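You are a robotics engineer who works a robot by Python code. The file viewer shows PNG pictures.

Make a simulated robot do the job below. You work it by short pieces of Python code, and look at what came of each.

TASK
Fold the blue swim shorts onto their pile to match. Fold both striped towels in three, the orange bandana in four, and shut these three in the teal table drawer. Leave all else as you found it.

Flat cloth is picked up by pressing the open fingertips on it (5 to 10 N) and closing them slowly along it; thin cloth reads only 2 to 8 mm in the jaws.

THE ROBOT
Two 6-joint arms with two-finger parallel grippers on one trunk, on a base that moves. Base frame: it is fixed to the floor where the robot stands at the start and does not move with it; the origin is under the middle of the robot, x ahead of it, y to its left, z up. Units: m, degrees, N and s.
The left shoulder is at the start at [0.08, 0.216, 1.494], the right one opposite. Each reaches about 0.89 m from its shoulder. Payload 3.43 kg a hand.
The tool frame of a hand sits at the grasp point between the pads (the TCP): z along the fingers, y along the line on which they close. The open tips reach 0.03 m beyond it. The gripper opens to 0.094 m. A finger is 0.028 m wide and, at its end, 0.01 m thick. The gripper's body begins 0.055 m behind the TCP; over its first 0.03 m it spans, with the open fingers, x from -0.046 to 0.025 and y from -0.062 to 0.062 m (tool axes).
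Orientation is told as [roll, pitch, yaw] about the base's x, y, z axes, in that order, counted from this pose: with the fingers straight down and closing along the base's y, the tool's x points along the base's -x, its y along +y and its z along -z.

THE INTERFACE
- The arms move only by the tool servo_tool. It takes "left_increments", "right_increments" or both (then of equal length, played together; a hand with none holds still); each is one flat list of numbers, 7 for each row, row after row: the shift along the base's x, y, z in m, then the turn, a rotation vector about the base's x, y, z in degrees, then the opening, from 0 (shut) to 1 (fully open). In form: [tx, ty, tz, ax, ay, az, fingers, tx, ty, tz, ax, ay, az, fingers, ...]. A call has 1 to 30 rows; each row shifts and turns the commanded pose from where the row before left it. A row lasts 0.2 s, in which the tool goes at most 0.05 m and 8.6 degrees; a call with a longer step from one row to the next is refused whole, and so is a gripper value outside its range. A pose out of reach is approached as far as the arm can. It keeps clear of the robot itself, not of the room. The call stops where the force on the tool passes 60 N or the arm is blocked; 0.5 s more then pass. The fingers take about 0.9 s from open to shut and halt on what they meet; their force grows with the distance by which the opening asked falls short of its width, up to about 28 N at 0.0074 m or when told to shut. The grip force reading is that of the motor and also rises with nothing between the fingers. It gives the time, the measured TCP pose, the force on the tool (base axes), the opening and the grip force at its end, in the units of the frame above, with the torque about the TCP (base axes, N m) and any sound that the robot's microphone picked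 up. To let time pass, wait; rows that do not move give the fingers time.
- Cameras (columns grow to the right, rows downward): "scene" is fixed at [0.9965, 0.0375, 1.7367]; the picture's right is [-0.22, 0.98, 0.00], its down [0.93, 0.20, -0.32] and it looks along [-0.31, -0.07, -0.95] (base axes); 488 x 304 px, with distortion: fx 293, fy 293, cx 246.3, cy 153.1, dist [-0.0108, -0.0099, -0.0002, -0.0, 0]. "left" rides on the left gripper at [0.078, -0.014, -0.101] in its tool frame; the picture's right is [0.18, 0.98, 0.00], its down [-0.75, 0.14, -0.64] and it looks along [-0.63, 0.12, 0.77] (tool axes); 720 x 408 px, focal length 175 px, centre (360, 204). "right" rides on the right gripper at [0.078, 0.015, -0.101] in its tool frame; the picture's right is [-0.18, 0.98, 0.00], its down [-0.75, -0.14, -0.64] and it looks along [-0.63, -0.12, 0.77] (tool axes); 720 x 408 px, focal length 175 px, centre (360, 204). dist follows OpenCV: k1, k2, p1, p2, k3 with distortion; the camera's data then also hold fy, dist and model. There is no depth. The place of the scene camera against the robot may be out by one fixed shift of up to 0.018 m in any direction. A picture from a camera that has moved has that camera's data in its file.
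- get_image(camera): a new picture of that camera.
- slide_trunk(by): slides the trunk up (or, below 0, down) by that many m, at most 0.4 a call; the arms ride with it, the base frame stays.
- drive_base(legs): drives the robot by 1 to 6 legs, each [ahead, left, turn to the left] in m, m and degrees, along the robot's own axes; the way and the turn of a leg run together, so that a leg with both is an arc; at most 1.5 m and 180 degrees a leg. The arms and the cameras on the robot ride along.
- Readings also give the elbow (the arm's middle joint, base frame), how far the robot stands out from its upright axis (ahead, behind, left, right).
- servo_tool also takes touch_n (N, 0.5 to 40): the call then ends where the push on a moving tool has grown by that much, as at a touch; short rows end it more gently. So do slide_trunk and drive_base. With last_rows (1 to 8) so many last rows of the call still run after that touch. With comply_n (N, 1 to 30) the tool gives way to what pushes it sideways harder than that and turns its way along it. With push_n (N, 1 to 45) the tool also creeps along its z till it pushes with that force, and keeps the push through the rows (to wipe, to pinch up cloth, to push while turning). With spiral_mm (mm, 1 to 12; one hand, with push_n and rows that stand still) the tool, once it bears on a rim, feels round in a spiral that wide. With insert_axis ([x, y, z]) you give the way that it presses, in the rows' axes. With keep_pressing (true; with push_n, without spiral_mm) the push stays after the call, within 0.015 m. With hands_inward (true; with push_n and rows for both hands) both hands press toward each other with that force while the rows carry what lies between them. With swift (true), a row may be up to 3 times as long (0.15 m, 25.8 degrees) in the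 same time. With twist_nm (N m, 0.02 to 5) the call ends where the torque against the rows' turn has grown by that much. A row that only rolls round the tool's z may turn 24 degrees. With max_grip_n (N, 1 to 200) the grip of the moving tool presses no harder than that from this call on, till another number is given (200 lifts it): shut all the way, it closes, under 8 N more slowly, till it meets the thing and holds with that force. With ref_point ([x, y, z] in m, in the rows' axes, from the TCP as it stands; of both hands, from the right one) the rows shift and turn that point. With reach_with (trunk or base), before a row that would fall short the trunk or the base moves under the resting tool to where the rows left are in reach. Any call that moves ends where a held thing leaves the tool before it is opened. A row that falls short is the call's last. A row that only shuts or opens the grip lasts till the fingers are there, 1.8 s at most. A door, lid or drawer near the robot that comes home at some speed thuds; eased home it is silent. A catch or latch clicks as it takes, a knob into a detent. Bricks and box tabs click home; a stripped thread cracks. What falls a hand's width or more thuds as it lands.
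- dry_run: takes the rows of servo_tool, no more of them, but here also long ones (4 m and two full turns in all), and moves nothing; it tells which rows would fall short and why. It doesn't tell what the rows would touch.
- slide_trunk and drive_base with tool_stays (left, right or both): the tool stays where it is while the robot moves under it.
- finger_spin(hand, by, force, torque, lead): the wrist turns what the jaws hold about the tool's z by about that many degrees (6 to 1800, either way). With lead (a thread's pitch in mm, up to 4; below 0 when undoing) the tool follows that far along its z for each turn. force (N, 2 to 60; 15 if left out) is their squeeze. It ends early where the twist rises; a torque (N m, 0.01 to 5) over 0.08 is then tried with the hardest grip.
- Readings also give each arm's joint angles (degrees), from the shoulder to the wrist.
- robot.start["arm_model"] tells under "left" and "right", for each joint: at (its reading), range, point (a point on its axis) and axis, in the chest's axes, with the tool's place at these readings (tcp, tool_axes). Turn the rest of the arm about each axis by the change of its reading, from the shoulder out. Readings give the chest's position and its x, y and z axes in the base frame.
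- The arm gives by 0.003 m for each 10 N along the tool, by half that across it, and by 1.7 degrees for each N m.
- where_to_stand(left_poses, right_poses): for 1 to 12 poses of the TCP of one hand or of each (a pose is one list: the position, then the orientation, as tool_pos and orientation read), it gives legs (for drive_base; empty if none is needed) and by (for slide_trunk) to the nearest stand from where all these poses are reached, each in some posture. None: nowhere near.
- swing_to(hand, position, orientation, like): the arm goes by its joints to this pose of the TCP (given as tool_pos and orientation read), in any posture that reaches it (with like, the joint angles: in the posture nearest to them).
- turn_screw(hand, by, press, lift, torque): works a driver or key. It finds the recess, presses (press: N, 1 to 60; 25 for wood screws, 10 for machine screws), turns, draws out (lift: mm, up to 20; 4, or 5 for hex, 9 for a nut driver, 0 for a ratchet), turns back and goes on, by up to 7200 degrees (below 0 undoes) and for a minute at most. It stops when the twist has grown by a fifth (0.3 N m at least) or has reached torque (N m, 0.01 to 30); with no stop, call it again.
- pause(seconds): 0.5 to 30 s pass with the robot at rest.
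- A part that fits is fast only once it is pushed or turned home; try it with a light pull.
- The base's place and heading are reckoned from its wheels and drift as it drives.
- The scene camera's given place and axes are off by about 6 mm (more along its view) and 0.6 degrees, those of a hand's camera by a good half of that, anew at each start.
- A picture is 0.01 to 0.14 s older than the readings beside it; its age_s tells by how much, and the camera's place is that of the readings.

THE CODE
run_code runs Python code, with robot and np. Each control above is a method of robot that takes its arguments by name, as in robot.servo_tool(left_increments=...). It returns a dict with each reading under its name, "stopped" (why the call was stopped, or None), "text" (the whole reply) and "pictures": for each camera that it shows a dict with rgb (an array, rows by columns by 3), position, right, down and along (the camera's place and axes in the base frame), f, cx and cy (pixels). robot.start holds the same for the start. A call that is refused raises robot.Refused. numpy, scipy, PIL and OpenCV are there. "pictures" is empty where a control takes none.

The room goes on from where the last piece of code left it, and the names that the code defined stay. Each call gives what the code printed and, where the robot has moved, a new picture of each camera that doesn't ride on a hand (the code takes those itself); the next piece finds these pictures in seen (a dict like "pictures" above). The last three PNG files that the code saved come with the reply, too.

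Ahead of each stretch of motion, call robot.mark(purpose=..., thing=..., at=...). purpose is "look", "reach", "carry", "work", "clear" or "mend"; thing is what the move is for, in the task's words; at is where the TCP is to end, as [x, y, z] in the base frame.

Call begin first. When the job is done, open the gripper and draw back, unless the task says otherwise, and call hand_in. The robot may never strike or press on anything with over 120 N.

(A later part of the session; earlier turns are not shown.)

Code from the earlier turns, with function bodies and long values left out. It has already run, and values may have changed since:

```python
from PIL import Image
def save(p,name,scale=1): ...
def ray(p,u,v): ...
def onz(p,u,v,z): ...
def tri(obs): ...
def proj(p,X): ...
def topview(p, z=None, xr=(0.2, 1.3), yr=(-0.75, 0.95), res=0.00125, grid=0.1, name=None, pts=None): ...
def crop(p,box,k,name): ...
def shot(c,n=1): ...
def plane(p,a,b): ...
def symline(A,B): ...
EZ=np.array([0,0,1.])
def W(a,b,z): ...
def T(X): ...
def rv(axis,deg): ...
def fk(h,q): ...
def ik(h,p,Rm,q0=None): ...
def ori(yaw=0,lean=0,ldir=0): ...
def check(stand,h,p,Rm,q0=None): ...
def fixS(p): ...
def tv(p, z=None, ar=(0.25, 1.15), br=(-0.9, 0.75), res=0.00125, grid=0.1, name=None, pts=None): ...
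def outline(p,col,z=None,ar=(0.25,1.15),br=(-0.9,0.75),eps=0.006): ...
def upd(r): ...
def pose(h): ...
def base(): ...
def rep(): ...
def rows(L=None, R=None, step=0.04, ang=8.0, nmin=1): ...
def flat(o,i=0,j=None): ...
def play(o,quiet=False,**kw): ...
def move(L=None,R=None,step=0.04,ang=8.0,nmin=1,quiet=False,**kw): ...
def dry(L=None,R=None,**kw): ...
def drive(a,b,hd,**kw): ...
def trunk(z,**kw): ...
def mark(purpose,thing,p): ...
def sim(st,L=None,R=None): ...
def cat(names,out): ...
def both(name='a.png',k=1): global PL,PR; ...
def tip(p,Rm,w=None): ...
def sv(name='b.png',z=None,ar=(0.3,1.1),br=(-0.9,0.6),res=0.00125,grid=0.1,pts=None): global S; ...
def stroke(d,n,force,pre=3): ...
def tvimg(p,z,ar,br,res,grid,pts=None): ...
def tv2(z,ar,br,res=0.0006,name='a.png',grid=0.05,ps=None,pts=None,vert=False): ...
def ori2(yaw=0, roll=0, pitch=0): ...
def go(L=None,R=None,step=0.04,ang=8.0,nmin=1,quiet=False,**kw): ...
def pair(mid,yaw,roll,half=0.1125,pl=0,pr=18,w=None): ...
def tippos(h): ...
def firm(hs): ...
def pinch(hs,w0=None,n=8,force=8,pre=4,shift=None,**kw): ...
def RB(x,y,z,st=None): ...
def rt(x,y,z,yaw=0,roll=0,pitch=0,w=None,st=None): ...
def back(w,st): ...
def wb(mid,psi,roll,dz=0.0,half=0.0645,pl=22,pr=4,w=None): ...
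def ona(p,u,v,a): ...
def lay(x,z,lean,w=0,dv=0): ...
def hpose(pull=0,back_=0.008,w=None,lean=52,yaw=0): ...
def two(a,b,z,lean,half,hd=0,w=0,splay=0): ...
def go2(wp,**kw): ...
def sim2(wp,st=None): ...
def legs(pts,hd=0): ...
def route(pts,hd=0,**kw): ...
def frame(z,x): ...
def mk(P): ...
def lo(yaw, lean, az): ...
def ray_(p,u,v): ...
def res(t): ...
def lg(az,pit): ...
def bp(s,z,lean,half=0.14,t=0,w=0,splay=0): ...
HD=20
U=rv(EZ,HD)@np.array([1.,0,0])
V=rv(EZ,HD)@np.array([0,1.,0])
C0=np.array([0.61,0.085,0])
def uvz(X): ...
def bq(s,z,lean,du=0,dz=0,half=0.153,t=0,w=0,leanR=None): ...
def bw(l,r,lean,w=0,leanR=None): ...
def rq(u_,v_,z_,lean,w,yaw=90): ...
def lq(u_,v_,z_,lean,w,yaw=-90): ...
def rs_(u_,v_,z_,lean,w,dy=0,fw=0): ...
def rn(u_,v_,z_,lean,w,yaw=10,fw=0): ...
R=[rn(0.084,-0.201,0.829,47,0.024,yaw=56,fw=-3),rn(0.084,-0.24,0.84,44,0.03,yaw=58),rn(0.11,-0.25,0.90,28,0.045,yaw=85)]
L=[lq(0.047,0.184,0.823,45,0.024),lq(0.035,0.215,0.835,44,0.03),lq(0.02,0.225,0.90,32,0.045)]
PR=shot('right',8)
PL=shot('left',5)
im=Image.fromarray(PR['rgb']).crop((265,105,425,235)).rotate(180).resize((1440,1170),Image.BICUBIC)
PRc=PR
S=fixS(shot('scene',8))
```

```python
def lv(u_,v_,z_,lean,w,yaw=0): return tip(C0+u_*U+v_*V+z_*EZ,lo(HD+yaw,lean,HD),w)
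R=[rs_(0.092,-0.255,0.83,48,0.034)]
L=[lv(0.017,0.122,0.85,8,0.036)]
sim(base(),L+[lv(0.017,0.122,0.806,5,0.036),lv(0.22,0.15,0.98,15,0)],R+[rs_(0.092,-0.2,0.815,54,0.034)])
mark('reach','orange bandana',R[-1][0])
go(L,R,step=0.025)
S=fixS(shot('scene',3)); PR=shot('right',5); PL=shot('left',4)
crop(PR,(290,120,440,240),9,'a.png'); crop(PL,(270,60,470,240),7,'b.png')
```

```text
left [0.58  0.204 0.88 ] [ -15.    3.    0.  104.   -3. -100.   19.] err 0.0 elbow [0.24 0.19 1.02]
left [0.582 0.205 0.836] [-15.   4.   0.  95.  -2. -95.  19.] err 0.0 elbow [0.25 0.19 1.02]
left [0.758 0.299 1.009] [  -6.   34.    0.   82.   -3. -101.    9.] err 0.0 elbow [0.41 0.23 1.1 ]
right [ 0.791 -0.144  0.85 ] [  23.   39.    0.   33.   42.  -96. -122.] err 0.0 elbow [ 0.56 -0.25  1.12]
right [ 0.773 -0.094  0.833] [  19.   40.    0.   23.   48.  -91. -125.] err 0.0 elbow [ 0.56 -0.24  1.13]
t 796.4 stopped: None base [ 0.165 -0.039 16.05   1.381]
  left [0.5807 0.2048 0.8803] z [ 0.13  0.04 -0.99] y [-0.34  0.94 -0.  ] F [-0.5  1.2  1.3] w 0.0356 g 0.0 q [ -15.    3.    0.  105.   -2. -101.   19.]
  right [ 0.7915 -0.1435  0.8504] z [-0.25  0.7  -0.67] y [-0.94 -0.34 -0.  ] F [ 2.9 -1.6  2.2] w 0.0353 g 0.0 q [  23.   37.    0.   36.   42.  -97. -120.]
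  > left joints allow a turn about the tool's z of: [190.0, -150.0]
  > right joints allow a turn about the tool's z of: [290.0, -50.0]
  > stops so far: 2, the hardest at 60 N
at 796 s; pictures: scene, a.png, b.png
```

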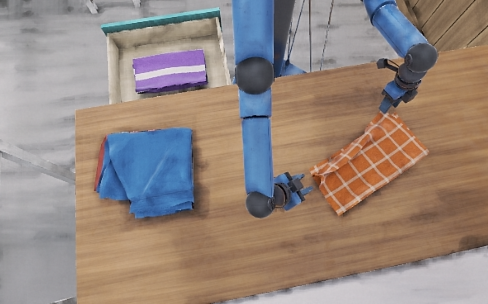

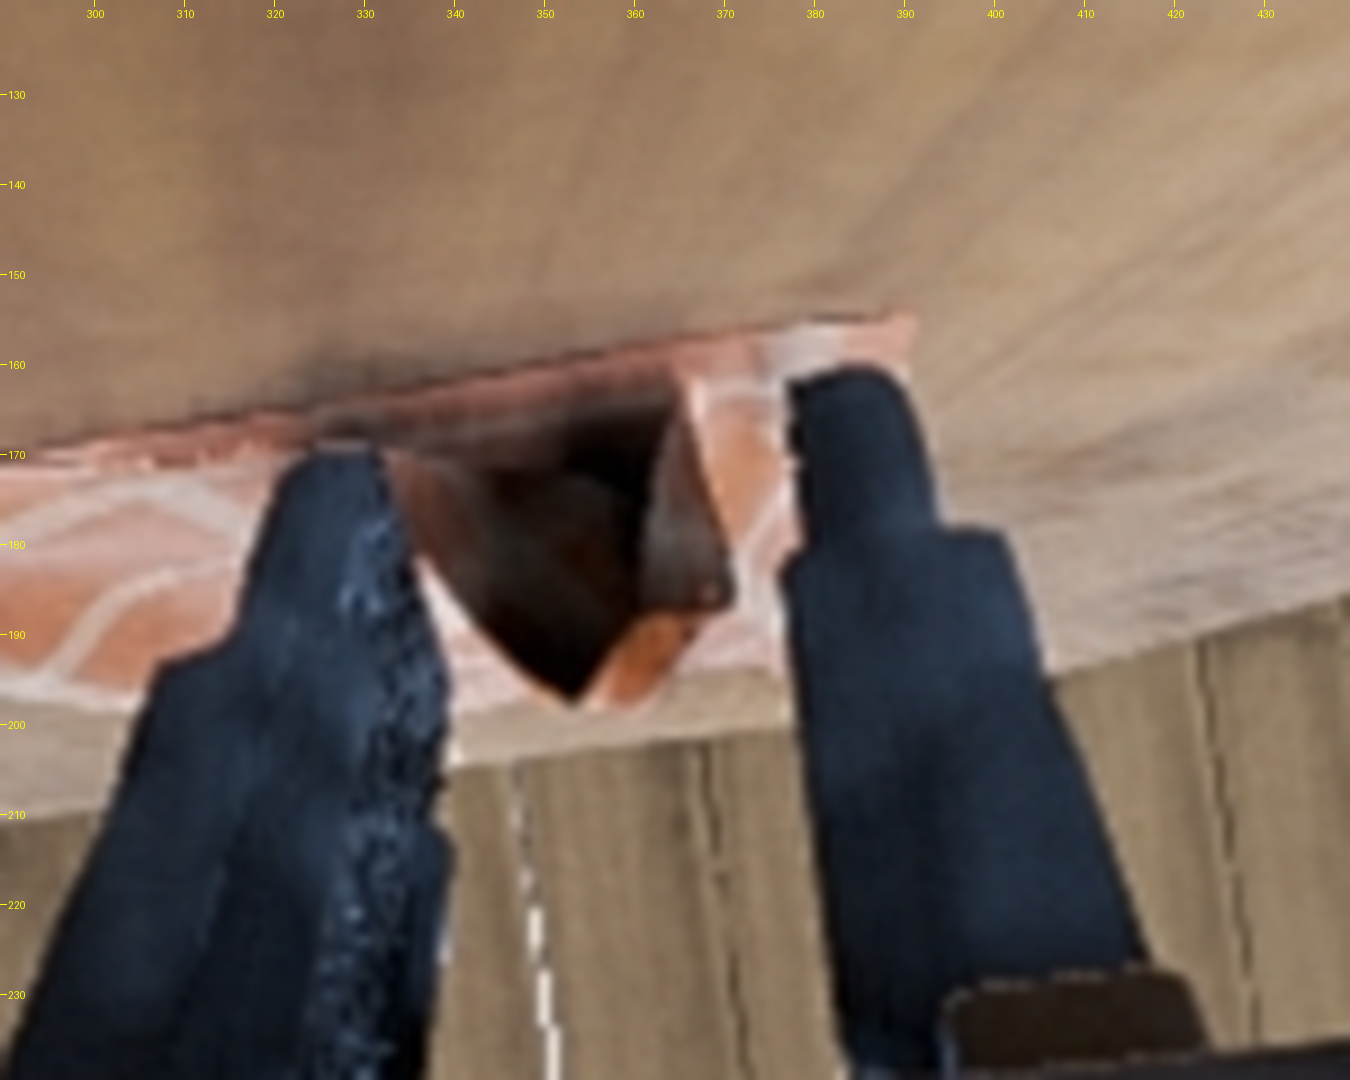

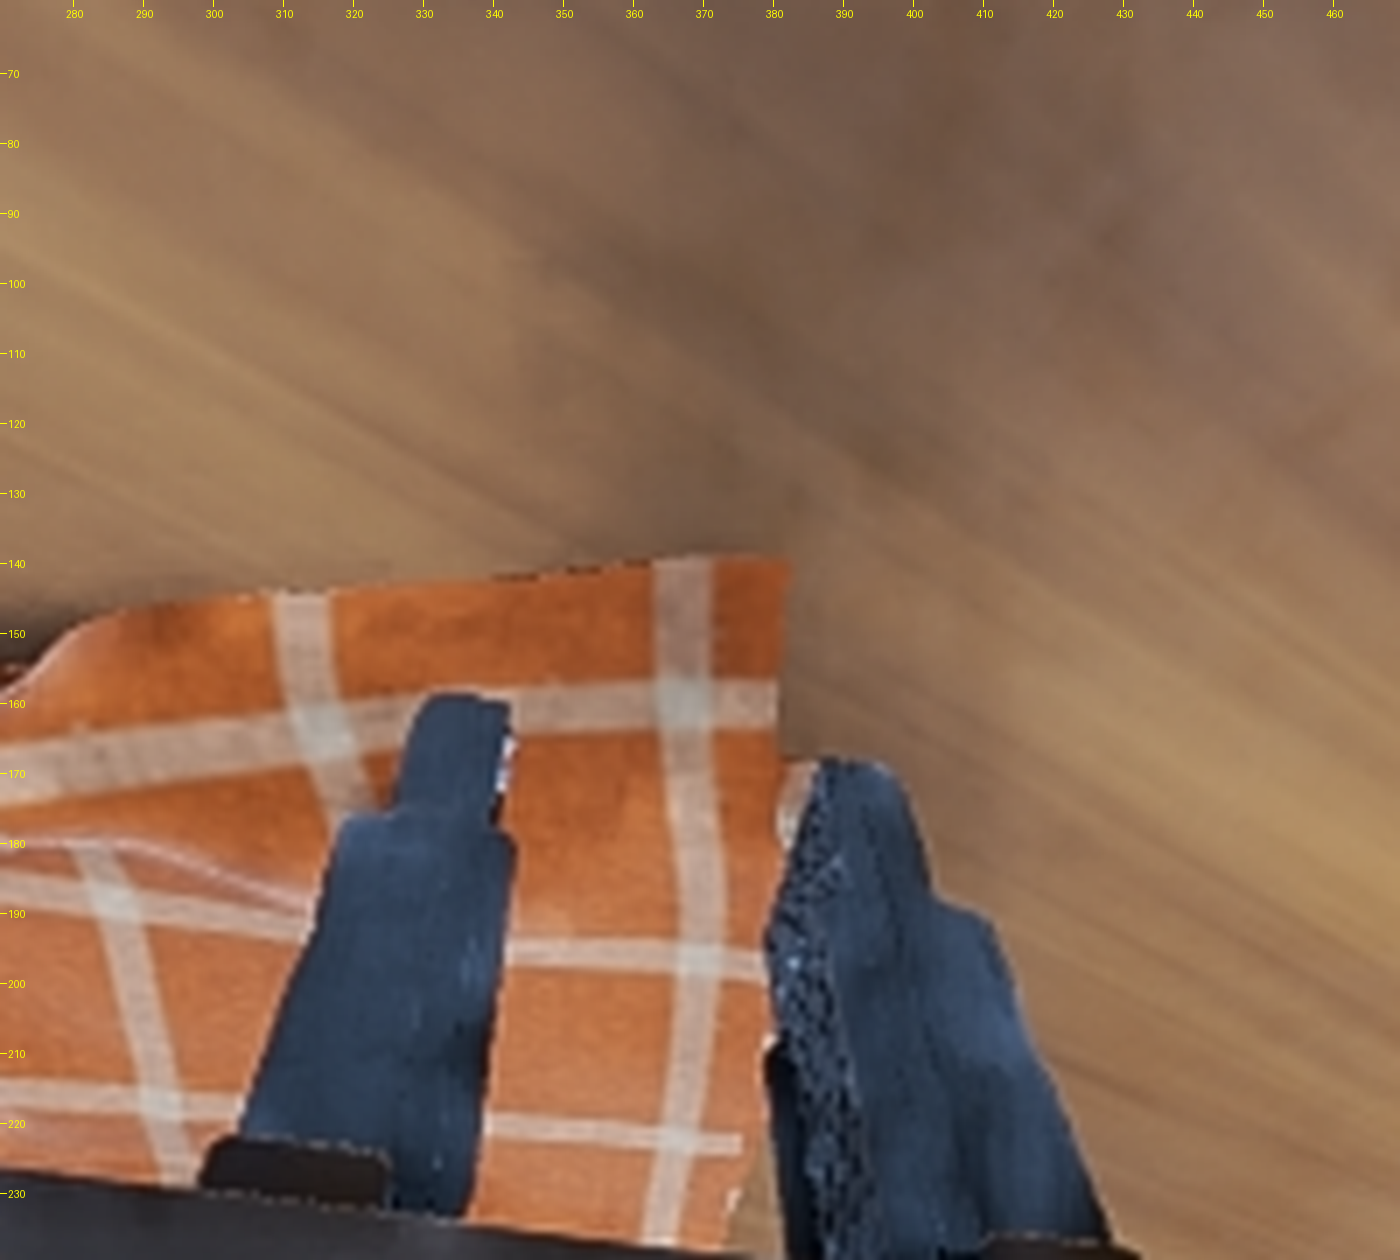

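```python
for nm,a_,b_ in (('A',(375,119),(364.5,162)),('knee',(380.5,137),(371,186)),('crest',(363,152.5),(353,197.5)),('B',(398,115.5),(391,154.5))):
    X,e=tri([(PRc,*a_),(PR,*b_)]); print(nm,uvz(T(X)),e)
for nm,a_,b_ in (('D',(382.5,139),(382.5,108)),('x1',(367,160),(385,115)),('x2',(315,164),(376,124.5)),('e2',(312,144),(371,122))):
    X,e=tri([(PL,*a_),(S,*b_)]); print(nm,uvz(T(X)),e,uvz(T(onz(PL,*a_,0.803))))
print('hem',uvz(T(onz(PL,383,168,0.802))))
```

```text
A [ 0.088 -0.223  0.808] [0.0009, 0.0009]
knee [ 0.086 -0.22   0.834] [0.0002, 0.0002]
crest [ 0.109 -0.212  0.842] [0.0007, 0.0007]
B [ 0.06  -0.212  0.802] [0.0004, 0.0004]
D [0.003 0.143 0.805] [0.0017, 0.0017] [0.002 0.142 0.803]
x1 [0.029 0.132 0.806] [0.0016, 0.0016] [0.029 0.132 0.803]
x2 [0.042 0.078 0.812] [0.0023, 0.0023] [0.046 0.075 0.803]
e2 [0.024 0.073 0.804] [0.0028, 0.0028] [0.022 0.072 0.803]
hem [0.037 0.152 0.802]
at 796 s; pictures: none, as the robot has not moved
```

```python
R=[rs_(0.0875,-0.24,0.817,53,0.033),rs_(0.0875,-0.203,0.8165,53,0.033)]
L=[lv(0.019,0.121,0.828,5,0.034,yaw=5),lv(0.019,0.121,0.808,2,0.034,yaw=9)]
mark('reach','orange bandana',R[-1][0])
go(L,R,step=0.008)
PR=shot('right',4); PL=shot('left',3)
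crop(PR,(300,130,430,240),9,'a.png'); crop(PL,(290,100,440,240),7,'b.png')
```

```text
t 799.1 stopped: None base [ 0.165 -0.039 16.05   1.38 ]
  left [0.5852 0.2048 0.838 ] z [ 0.04  0.02 -1.  ] y [-0.48  0.88 -0.01] F [-1.1 -0.1  1.2] w 0.0356 g 0.0 q [-14.   6.   0.  94.  -1. -98.  27.]
  right [ 0.771  -0.0994  0.8351] z [-0.28  0.75 -0.6 ] y [-0.94 -0.34  0.  ] F [ 2.4 -3.9  1.1] w 0.0353 g 0.1 q [  19.   35.    0.   34.   47.  -95. -120.]
  > left joints allow a turn about the tool's z of: [200.0, -140.0]
  > right joints allow a turn about the tool's z of: [290.0, -50.0]
  > stops so far: 2, the hardest at 60 N
at 799 s; pictures: scene, a.png, b.png
```

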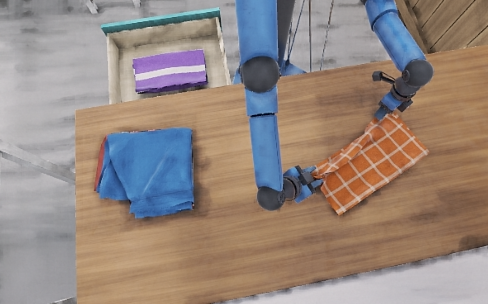

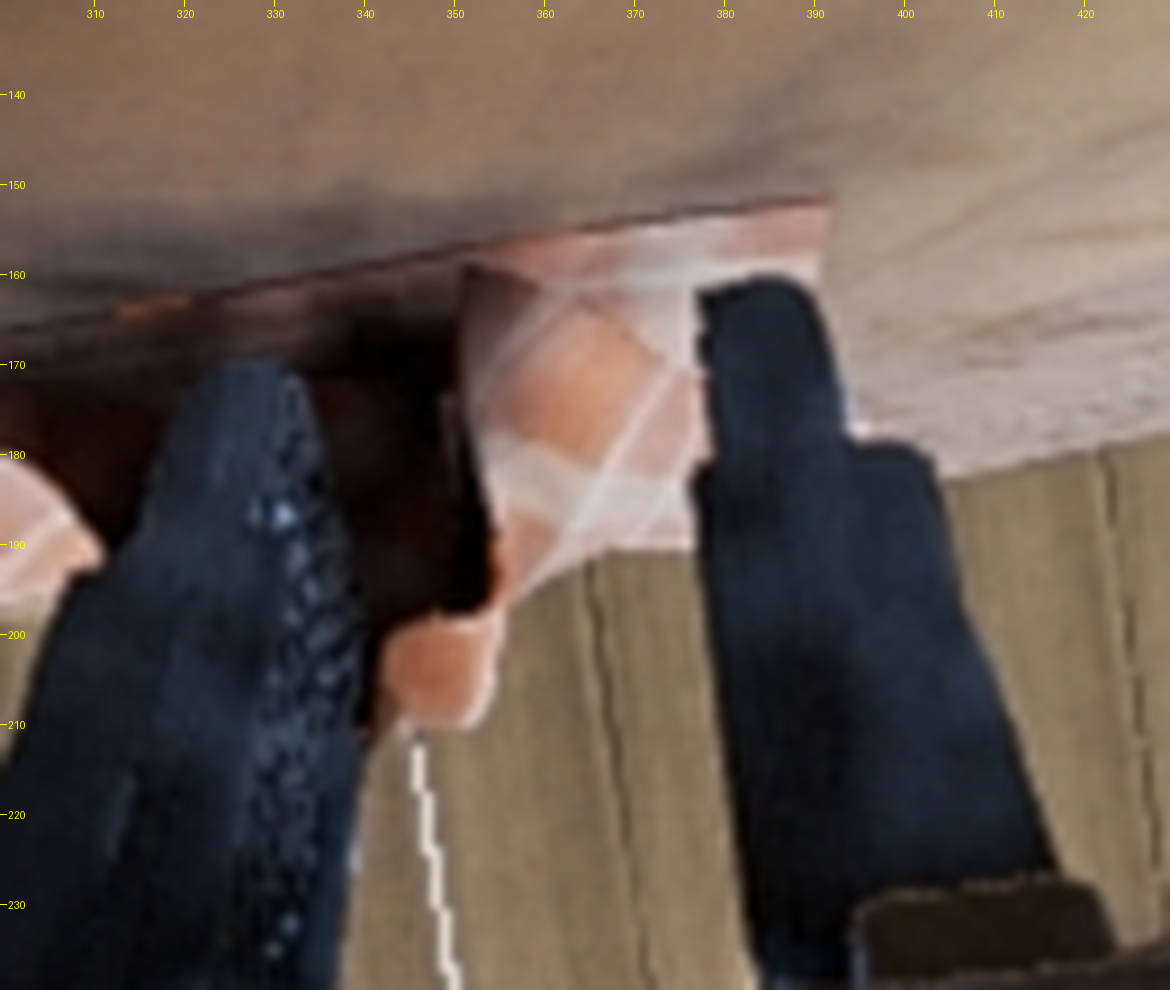

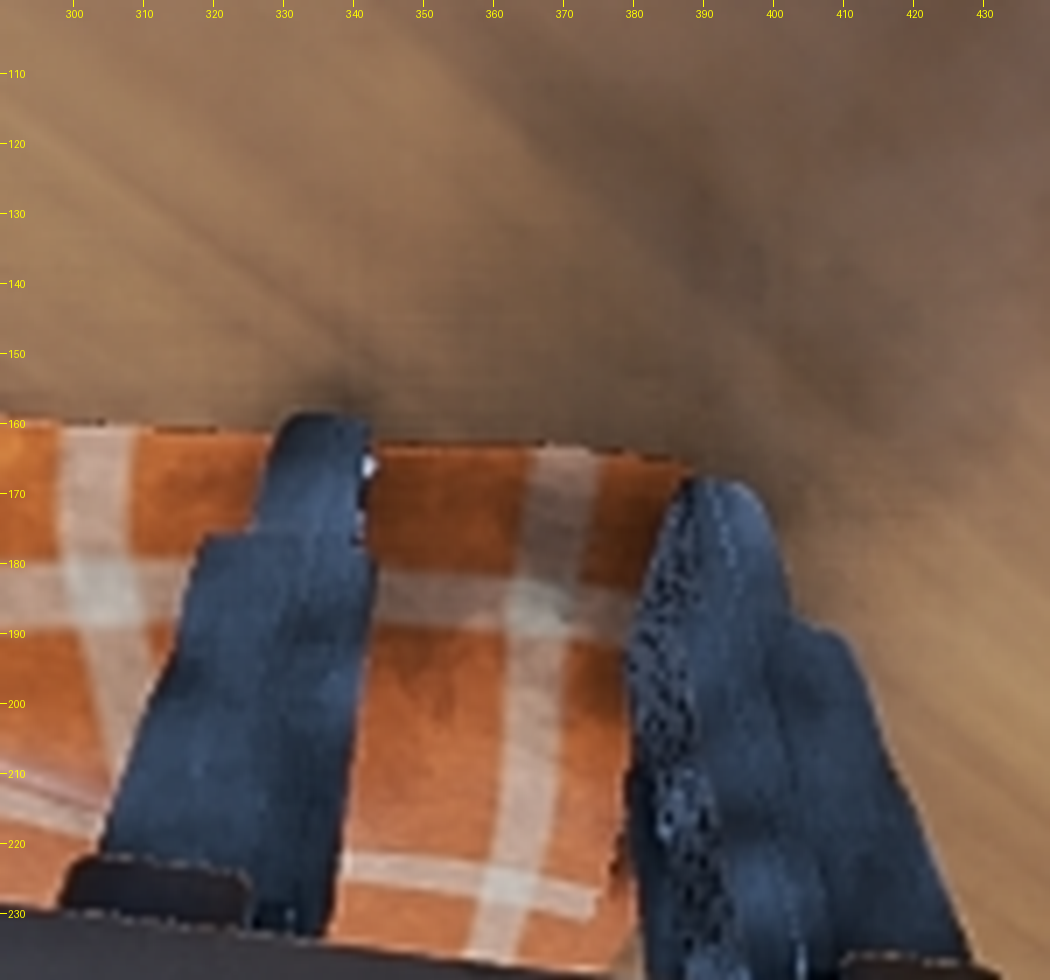

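```python
print(uvz(T(onz(PR,351,159,0.804))))
go([lv(0.02,0.118,0.808,2,0.0356,yaw=9)],[rs_(0.092,-0.199,0.816,53,0.016)],step=0.003,nmin=2)
go(R=[rs_(0.092,-0.198,0.816,53,0)],nmin=3,quiet=True)
pinch(['left'],n=7,force=8,pre=3)
PR=shot('right',4); PL=shot('left',3)
crop(PR,(300,130,430,240),9,'a.png'); crop(PL,(290,100,440,240),7,'b.png')
```

```text
[ 0.092 -0.224  0.804]
t 799.9 stopped: None base [ 0.165 -0.039 16.05   1.38 ]
  left [0.5873 0.2019 0.838 ] z [ 0.03  0.01 -1.  ] y [-0.49  0.87 -0.01] F [-1.5 -0.7  0.2] w 0.0356 g 0.1 q [-15.   6.   0.  94.  -0. -98.  28.]
  right [ 0.7726 -0.093   0.8343] z [-0.28  0.75 -0.6 ] y [-0.94 -0.34  0.  ] F [ 2.4 -3.1  0.7] w 0.0162 g 0.1 q [  19.   36.    0.   33.   48.  -94. -121.]
  > left joints allow a turn about the tool's z of: [200.0, -140.0]
  > right joints allow a turn about the tool's z of: [290.0, -50.0]
  > stops so far: 2, the hardest at 60 N
t 805.0 stopped: None base [ 0.165 -0.039 16.05   1.38 ]
  left [0.5879 0.2016 0.8315] z [ 0.03  0.01 -1.  ] y [-0.49  0.87 -0.  ] F [-0.5  0.2  7.6] w 0.0 g 18.3 q [-15.   6.   0.  92.  -1. -97.  28.]
  right [ 0.7713 -0.0932  0.8339] z [-0.27  0.75 -0.6 ] y [-0.94 -0.34  0.  ] F [ 2.6 -2.4 -0.5] w 0.0022 g 26.2 q [  19.   35.    0.   34.   48.  -94. -120.]
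  > left joints allow a turn about the tool's z of: [200.0, -140.0]
  > stops so far: 2, the hardest at 60 N
at 805 s; pictures: scene, a.png, b.png
```

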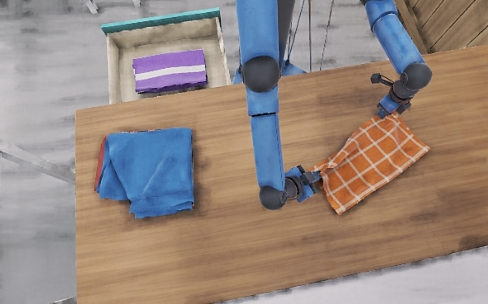

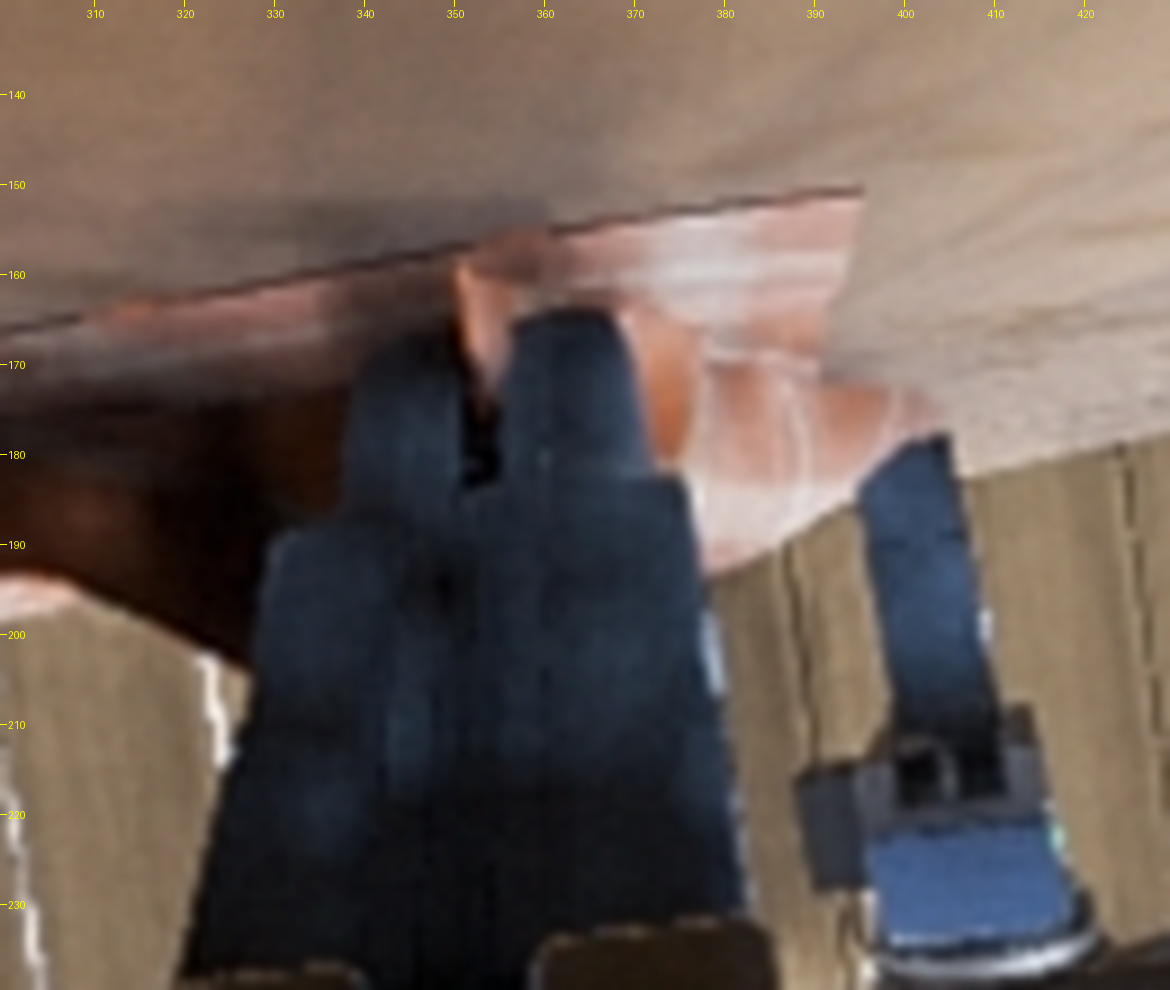

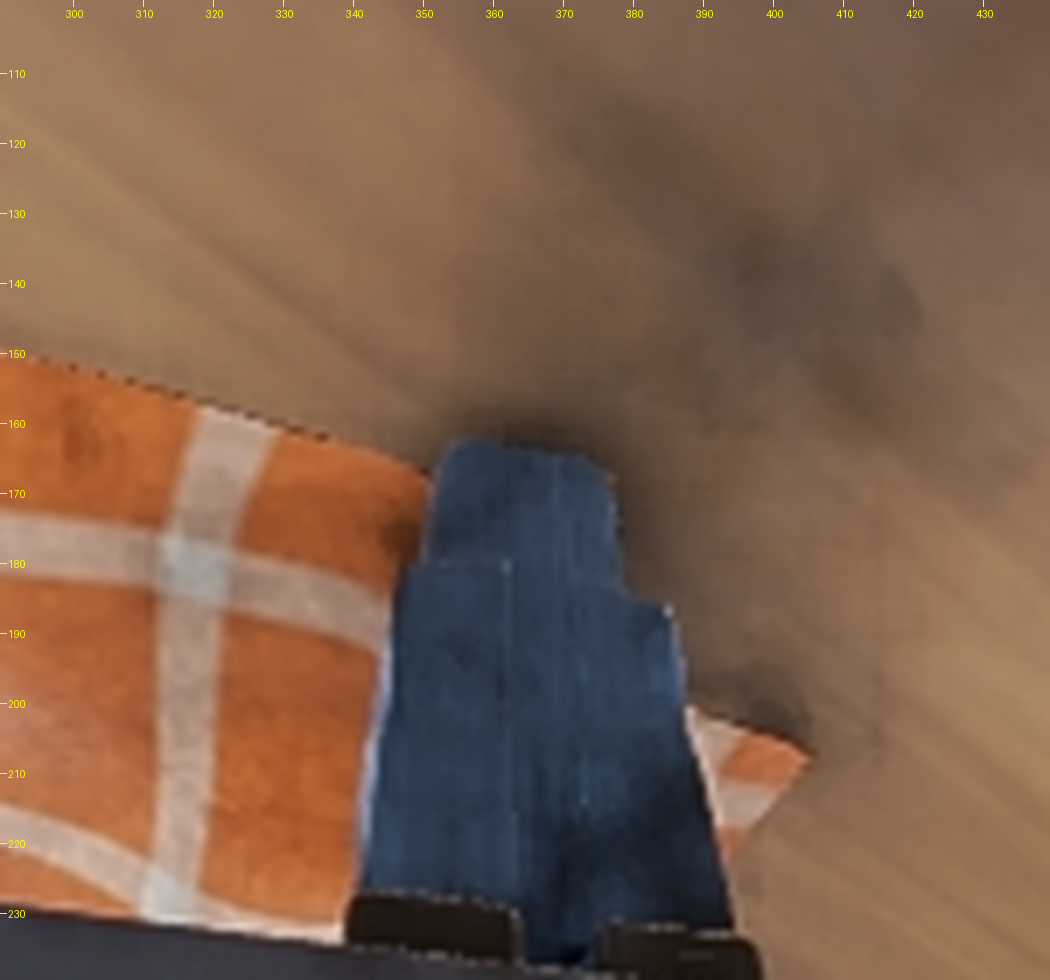

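```python
S=fixS(shot('scene',8)); crop(S,(300,90,440,225),9,'c.png'); save(PL,'a.png',2)
```

```text
at 805 s; pictures: c.png, a.png
```

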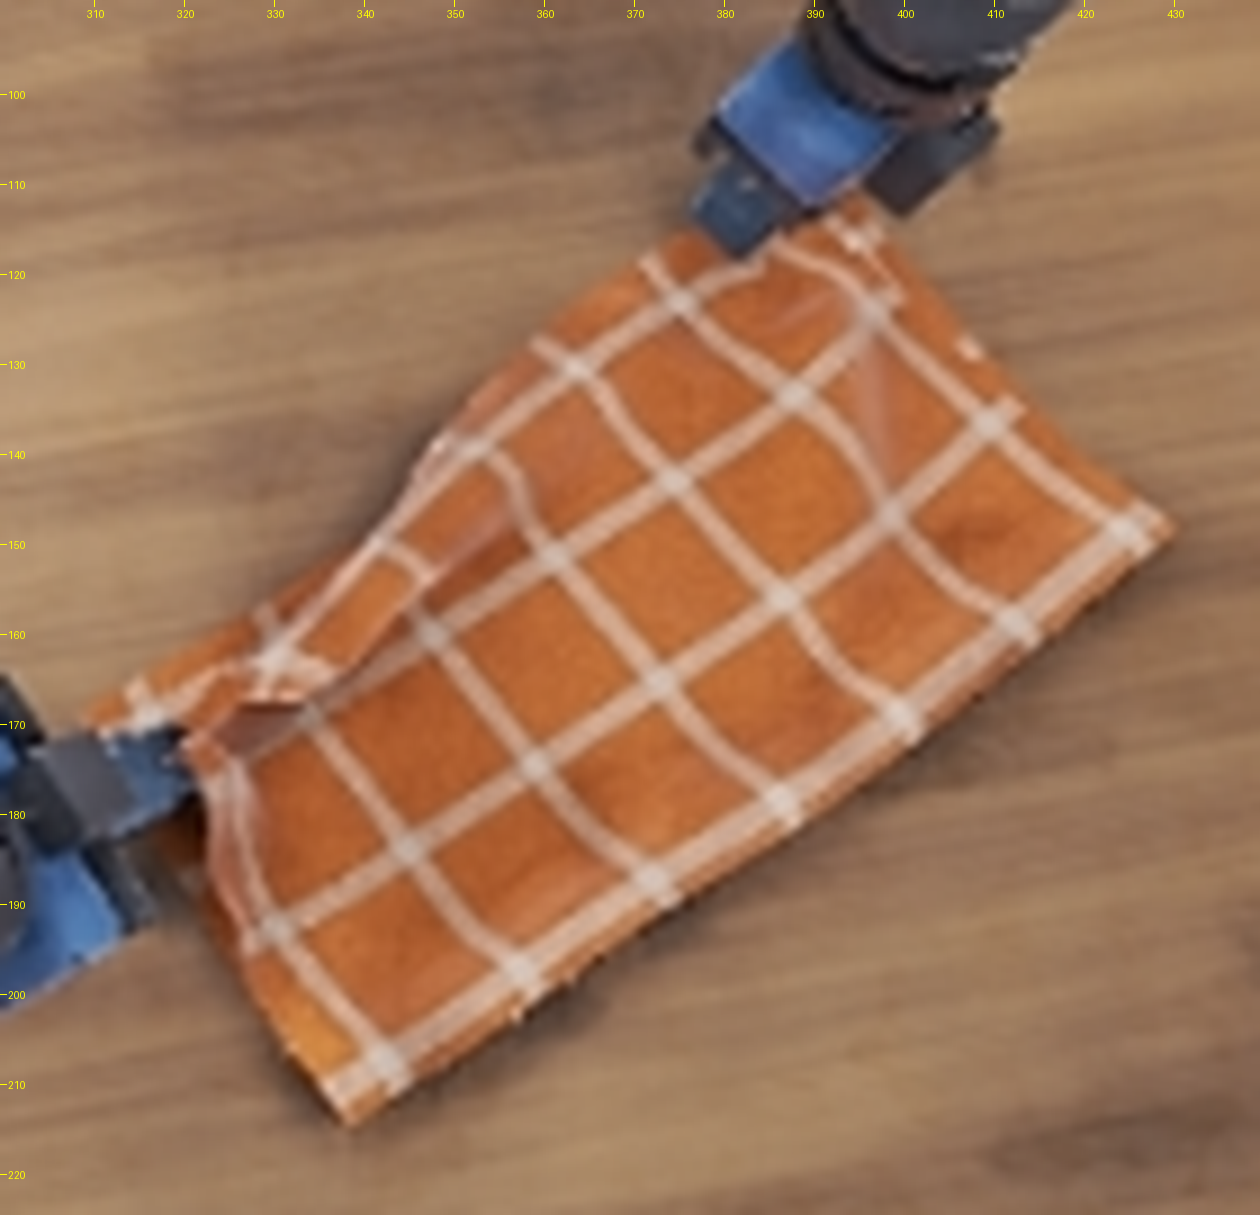

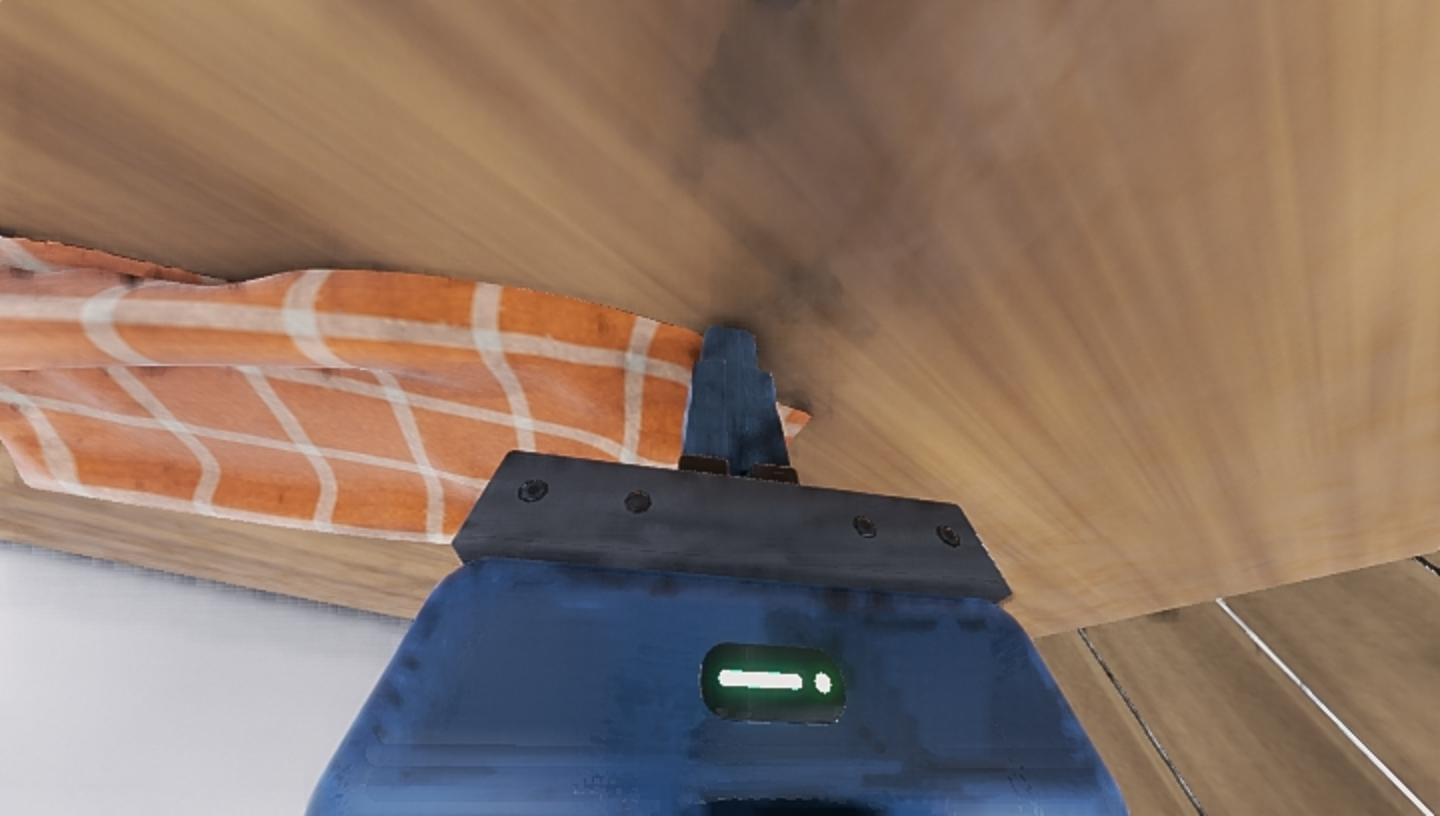

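```python
mark('work','orange bandana',lv(0.04,0.135,0.825,4,0,yaw=6)[0])
go([lv(0.03,0.128,0.825,4,0,yaw=7)],[rs_(0.098,-0.205,0.835,52,0)],step=0.01)
S=fixS(shot('scene',4)); PL=shot('left',3)
crop(S,(300,90,440,225),8,'c.png'); crop(PL,(270,100,450,240),7,'b.png')
```

```text
t 805.9 stopped: stopped in row 3 (left hand): the held thing left the tool; the commanded pose is now the measured one base [ 0.165 -0.039 16.05   1.38 ]
  left [0.5917 0.2138 0.85  ] z [ 0.06  0.02 -1.  ] y [-0.46  0.89 -0.01] F [ 0.  -1.2  0.3] w 0.0 g 18.1 q [-13.   6.   0.  96.  -1. -98.  24.]
  right [ 0.78   -0.0954  0.852 ] z [-0.27  0.74 -0.62] y [-0.94 -0.34  0.  ] F [ 2.3 -3.6 -1.5] w 0.0022 g 26.7 q [  19.   35.    0.   39.   47.  -97. -117.]
  > left joints allow a turn about the tool's z of: [190.0, -140.0]
  > right joints allow a turn about the tool's z of: [290.0, -50.0]
  > stops so far: 2, the hardest at 60 N
  > stopped in row 3 (left hand): the held thing left the tool; the commanded pose is now the measured one
at 806 s; pictures: scene, c.png, b.png
```

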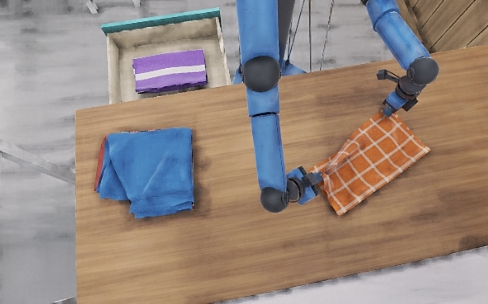

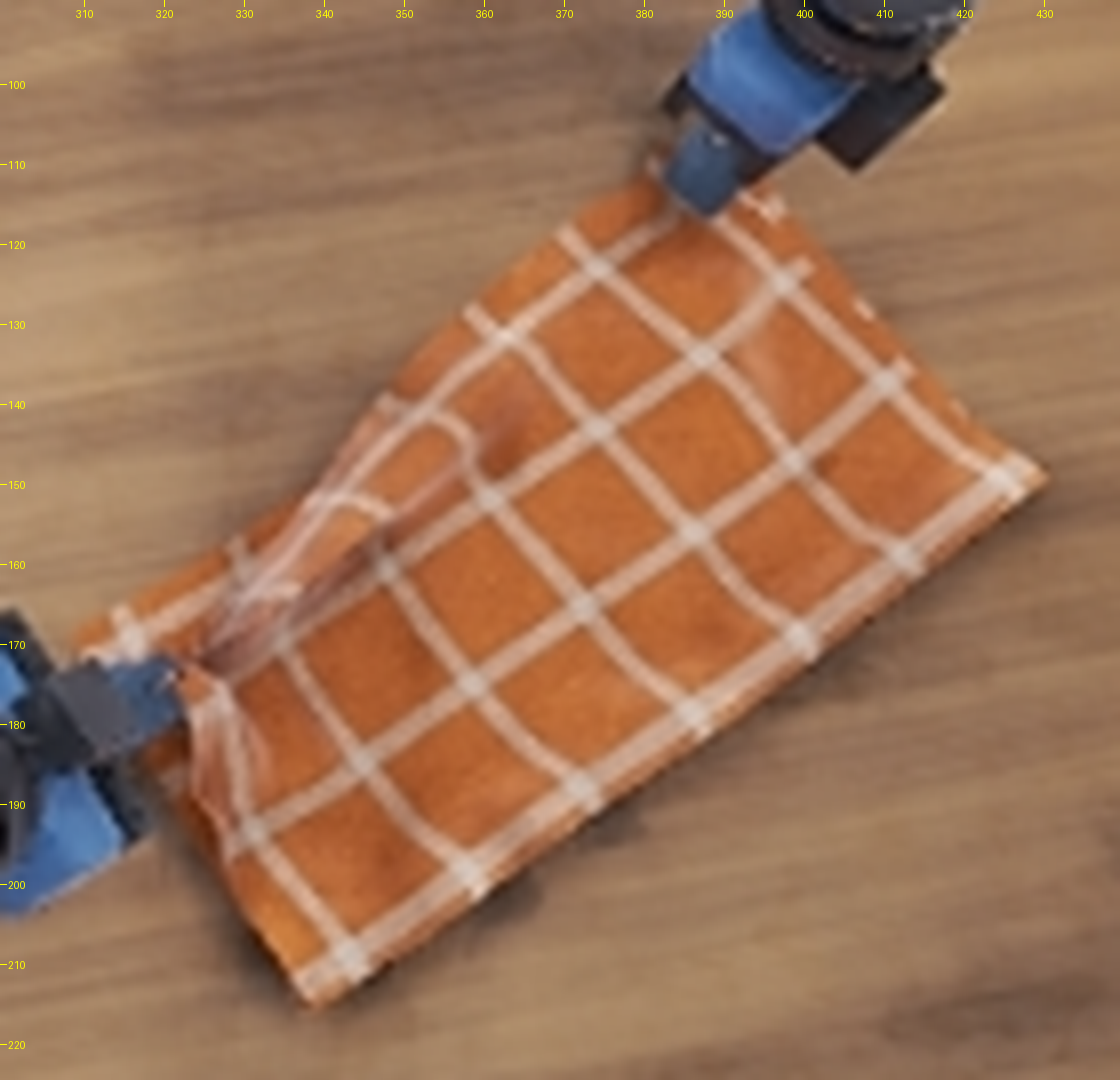

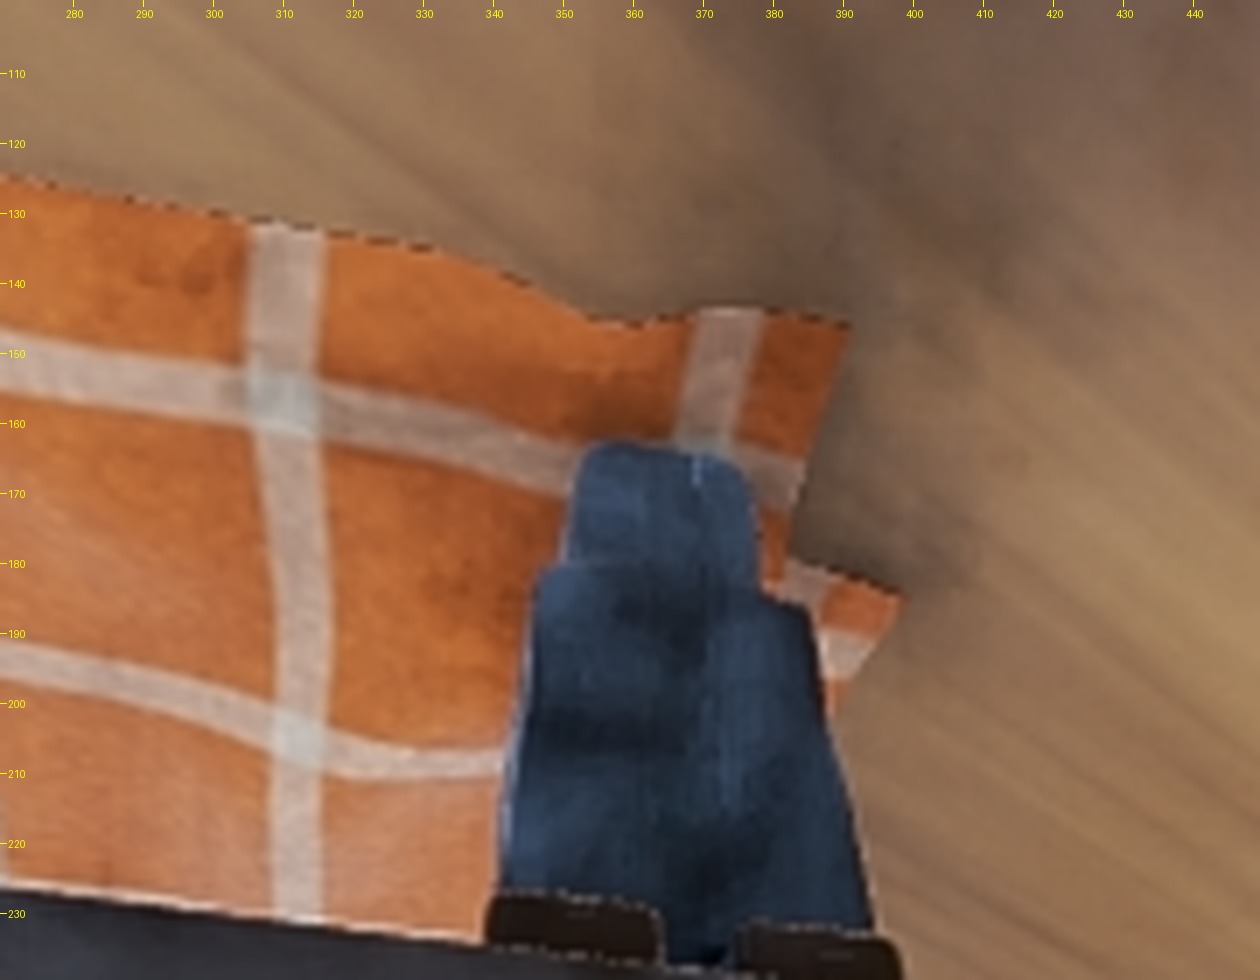

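```python
for uv in ((391,146),(355,146),(311,131),(271,124),(398,185),(383,180)): print(uv,uvz(T(onz(PL,*uv,0.803))))
mark('mend','orange bandana',lv(0.02,0.10,0.808,2,0.06,yaw=3)[0])
go([lv(0.023,0.108,0.822,2,0.06,yaw=4),lv(0.02,0.10,0.808,1,0.06,yaw=3)],step=0.008,nmin=3)
PL=shot('left',3); crop(PL,(270,100,450,240),7,'a.png')
pinch(['left'],n=8,force=8,pre=3)
PL=shot('left',3); crop(PL,(270,100,450,240),7,'b.png')
```

```text
(391, 146) [0.001 0.146 0.803]
(355, 146) [0.01  0.117 0.803]
(311, 131) [0.009 0.08  0.803]
(271, 124) [0.014 0.049 0.803]
(398, 185) [0.036 0.171 0.803]
(383, 180) [0.035 0.154 0.803]
t 807.6 stopped: None base [ 0.165 -0.039 16.05   1.38 ]
  left [0.5942 0.1857 0.8379] z [ 0.02  0.01 -1.  ] y [-0.39  0.92  0.  ] F [-1.9  0.6  2.1] w 0.0605 g 0.1 q [-17.   8.   0.  92.  -0. -99.  24.]
  right [ 0.7799 -0.0953  0.8517] z [-0.27  0.74 -0.61] y [-0.94 -0.34  0.  ] F [ 2.5 -3.4 -1.5] w 0.0022 g 26.5 q [  19.   35.    0.   39.   47.  -97. -117.]
  > left joints allow a turn about the tool's z of: [190.0, -140.0]
  > stops so far: 2, the hardest at 60 N
t 812.0 stopped: None base [ 0.165 -0.039 16.05   1.38 ]
  left [0.5952 0.1851 0.8316] z [ 0.02  0.   -1.  ] y [-0.39  0.92 -0.01] F [-0.2  0.8  7.1] w 0.0022 g 27.9 q [-17.   8.   0.  90.  -0. -98.  24.]
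  right [ 0.7792 -0.095   0.8516] z [-0.27  0.74 -0.61] y [-0.94 -0.34  0.  ] F [ 1.9 -1.2 -0.5] w 0.0022 g 26.6 q [  19.   35.    0.   39.   47.  -97. -117.]
  > left joints allow a turn about the tool's z of: [190.0, -140.0]
  > stops so far: 2, the hardest at 60 N
at 812 s; pictures: scene, a.png, b.png
```

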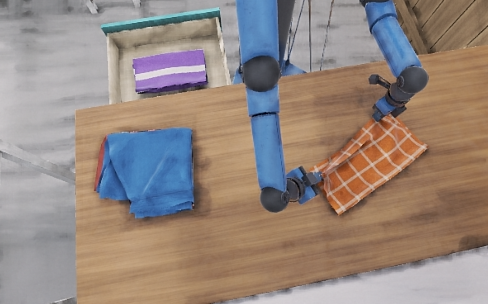

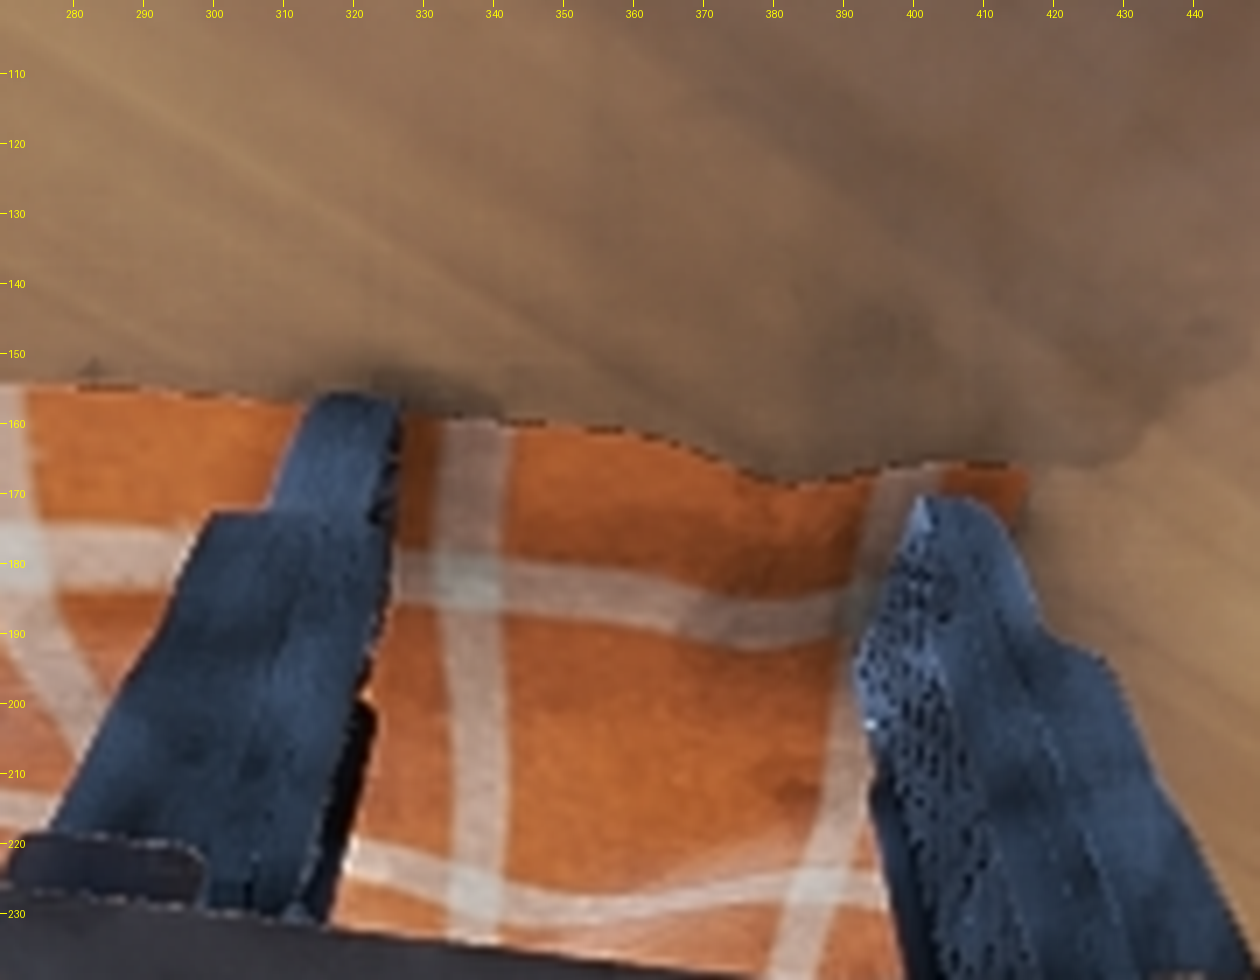

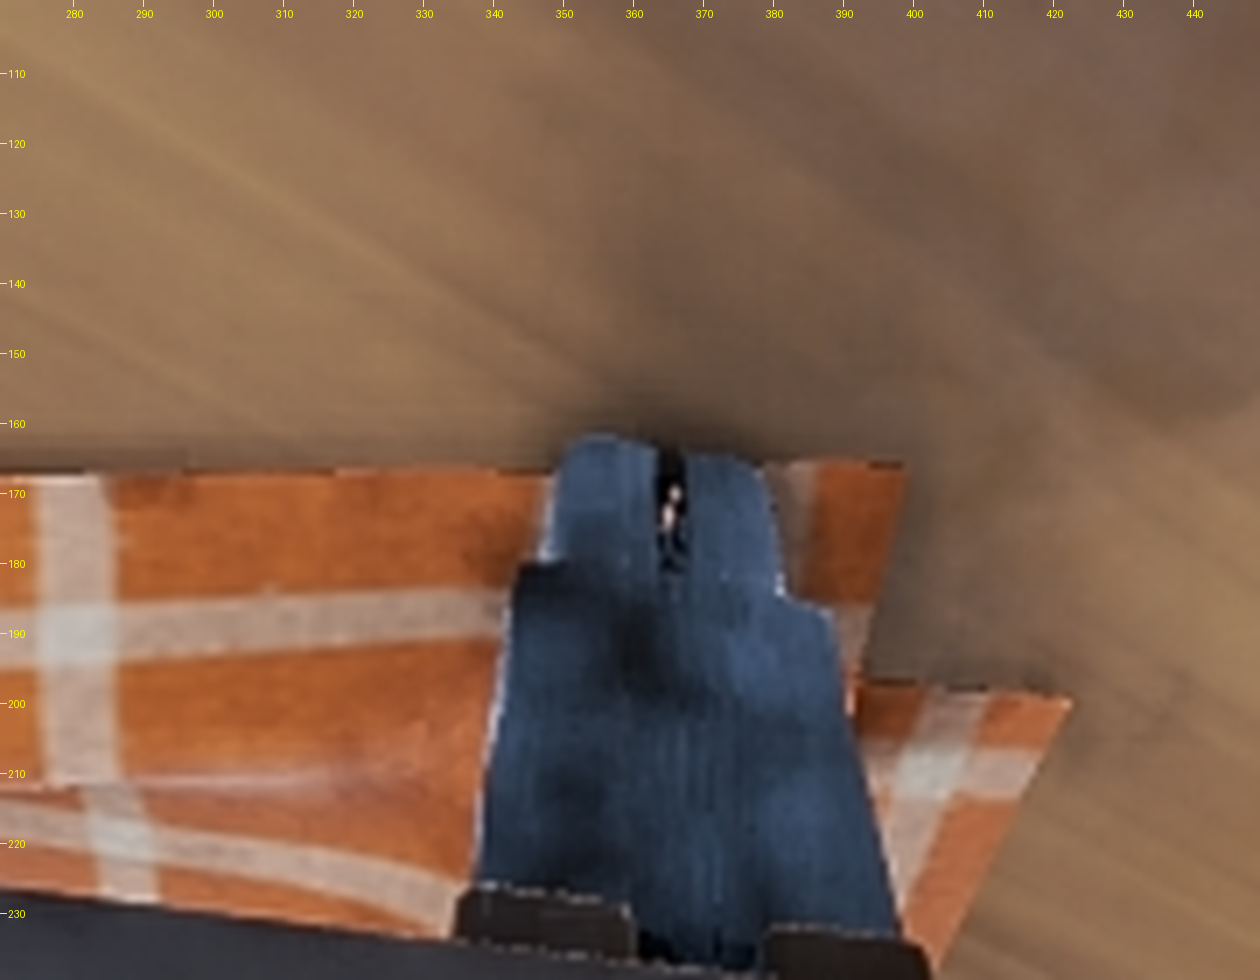

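```python
L=[lv(0.07,0.104,0.845,8,0,yaw=2),lv(0.15,0.106,0.915,18,0,yaw=2),lv(0.232,0.106,0.968,26,0,yaw=2)]
R=[rn(0.13,-0.204,0.86,49,0,yaw=82,fw=3),rn(0.19,-0.203,0.91,44,0,yaw=70,fw=11),rn(0.255,-0.202,0.952,38,0,yaw=60,fw=19)]
mark('work','orange bandana',R[-1][0])
go(L,R,step=0.02)
S=fixS(shot('scene',3)); both('a.png',1.4); crop(S,(290,80,470,240),7,'c.png')
```

```text
t 815.6 stopped: None base [ 0.165 -0.039 16.05   1.38 ]
  left [0.7785 0.2599 0.9928] z [ 0.41  0.15 -0.9 ] y [-0.37  0.93 -0.01] F [-0.2 -0.1  0.5] w 0.0022 g 27.8 q [-12.  29.   0.  86.  -7. -89.  16.]
  right [ 0.9185 -0.0379  0.9747] z [ 0.03  0.67 -0.74] y [-1.    0.06  0.01] F [0.9 0.4 0. ] w 0.0022 g 26.8 q [ 12.  47.   0.  43.  42. -86. -83.]
  > left joints allow a turn about the tool's z of: [180.0, -150.0]
  > right joints allow a turn about the tool's z of: [250.0, -80.0]
  > stops so far: 2, the hardest at 60 N
at 816 s; pictures: scene, a.png, c.png
```

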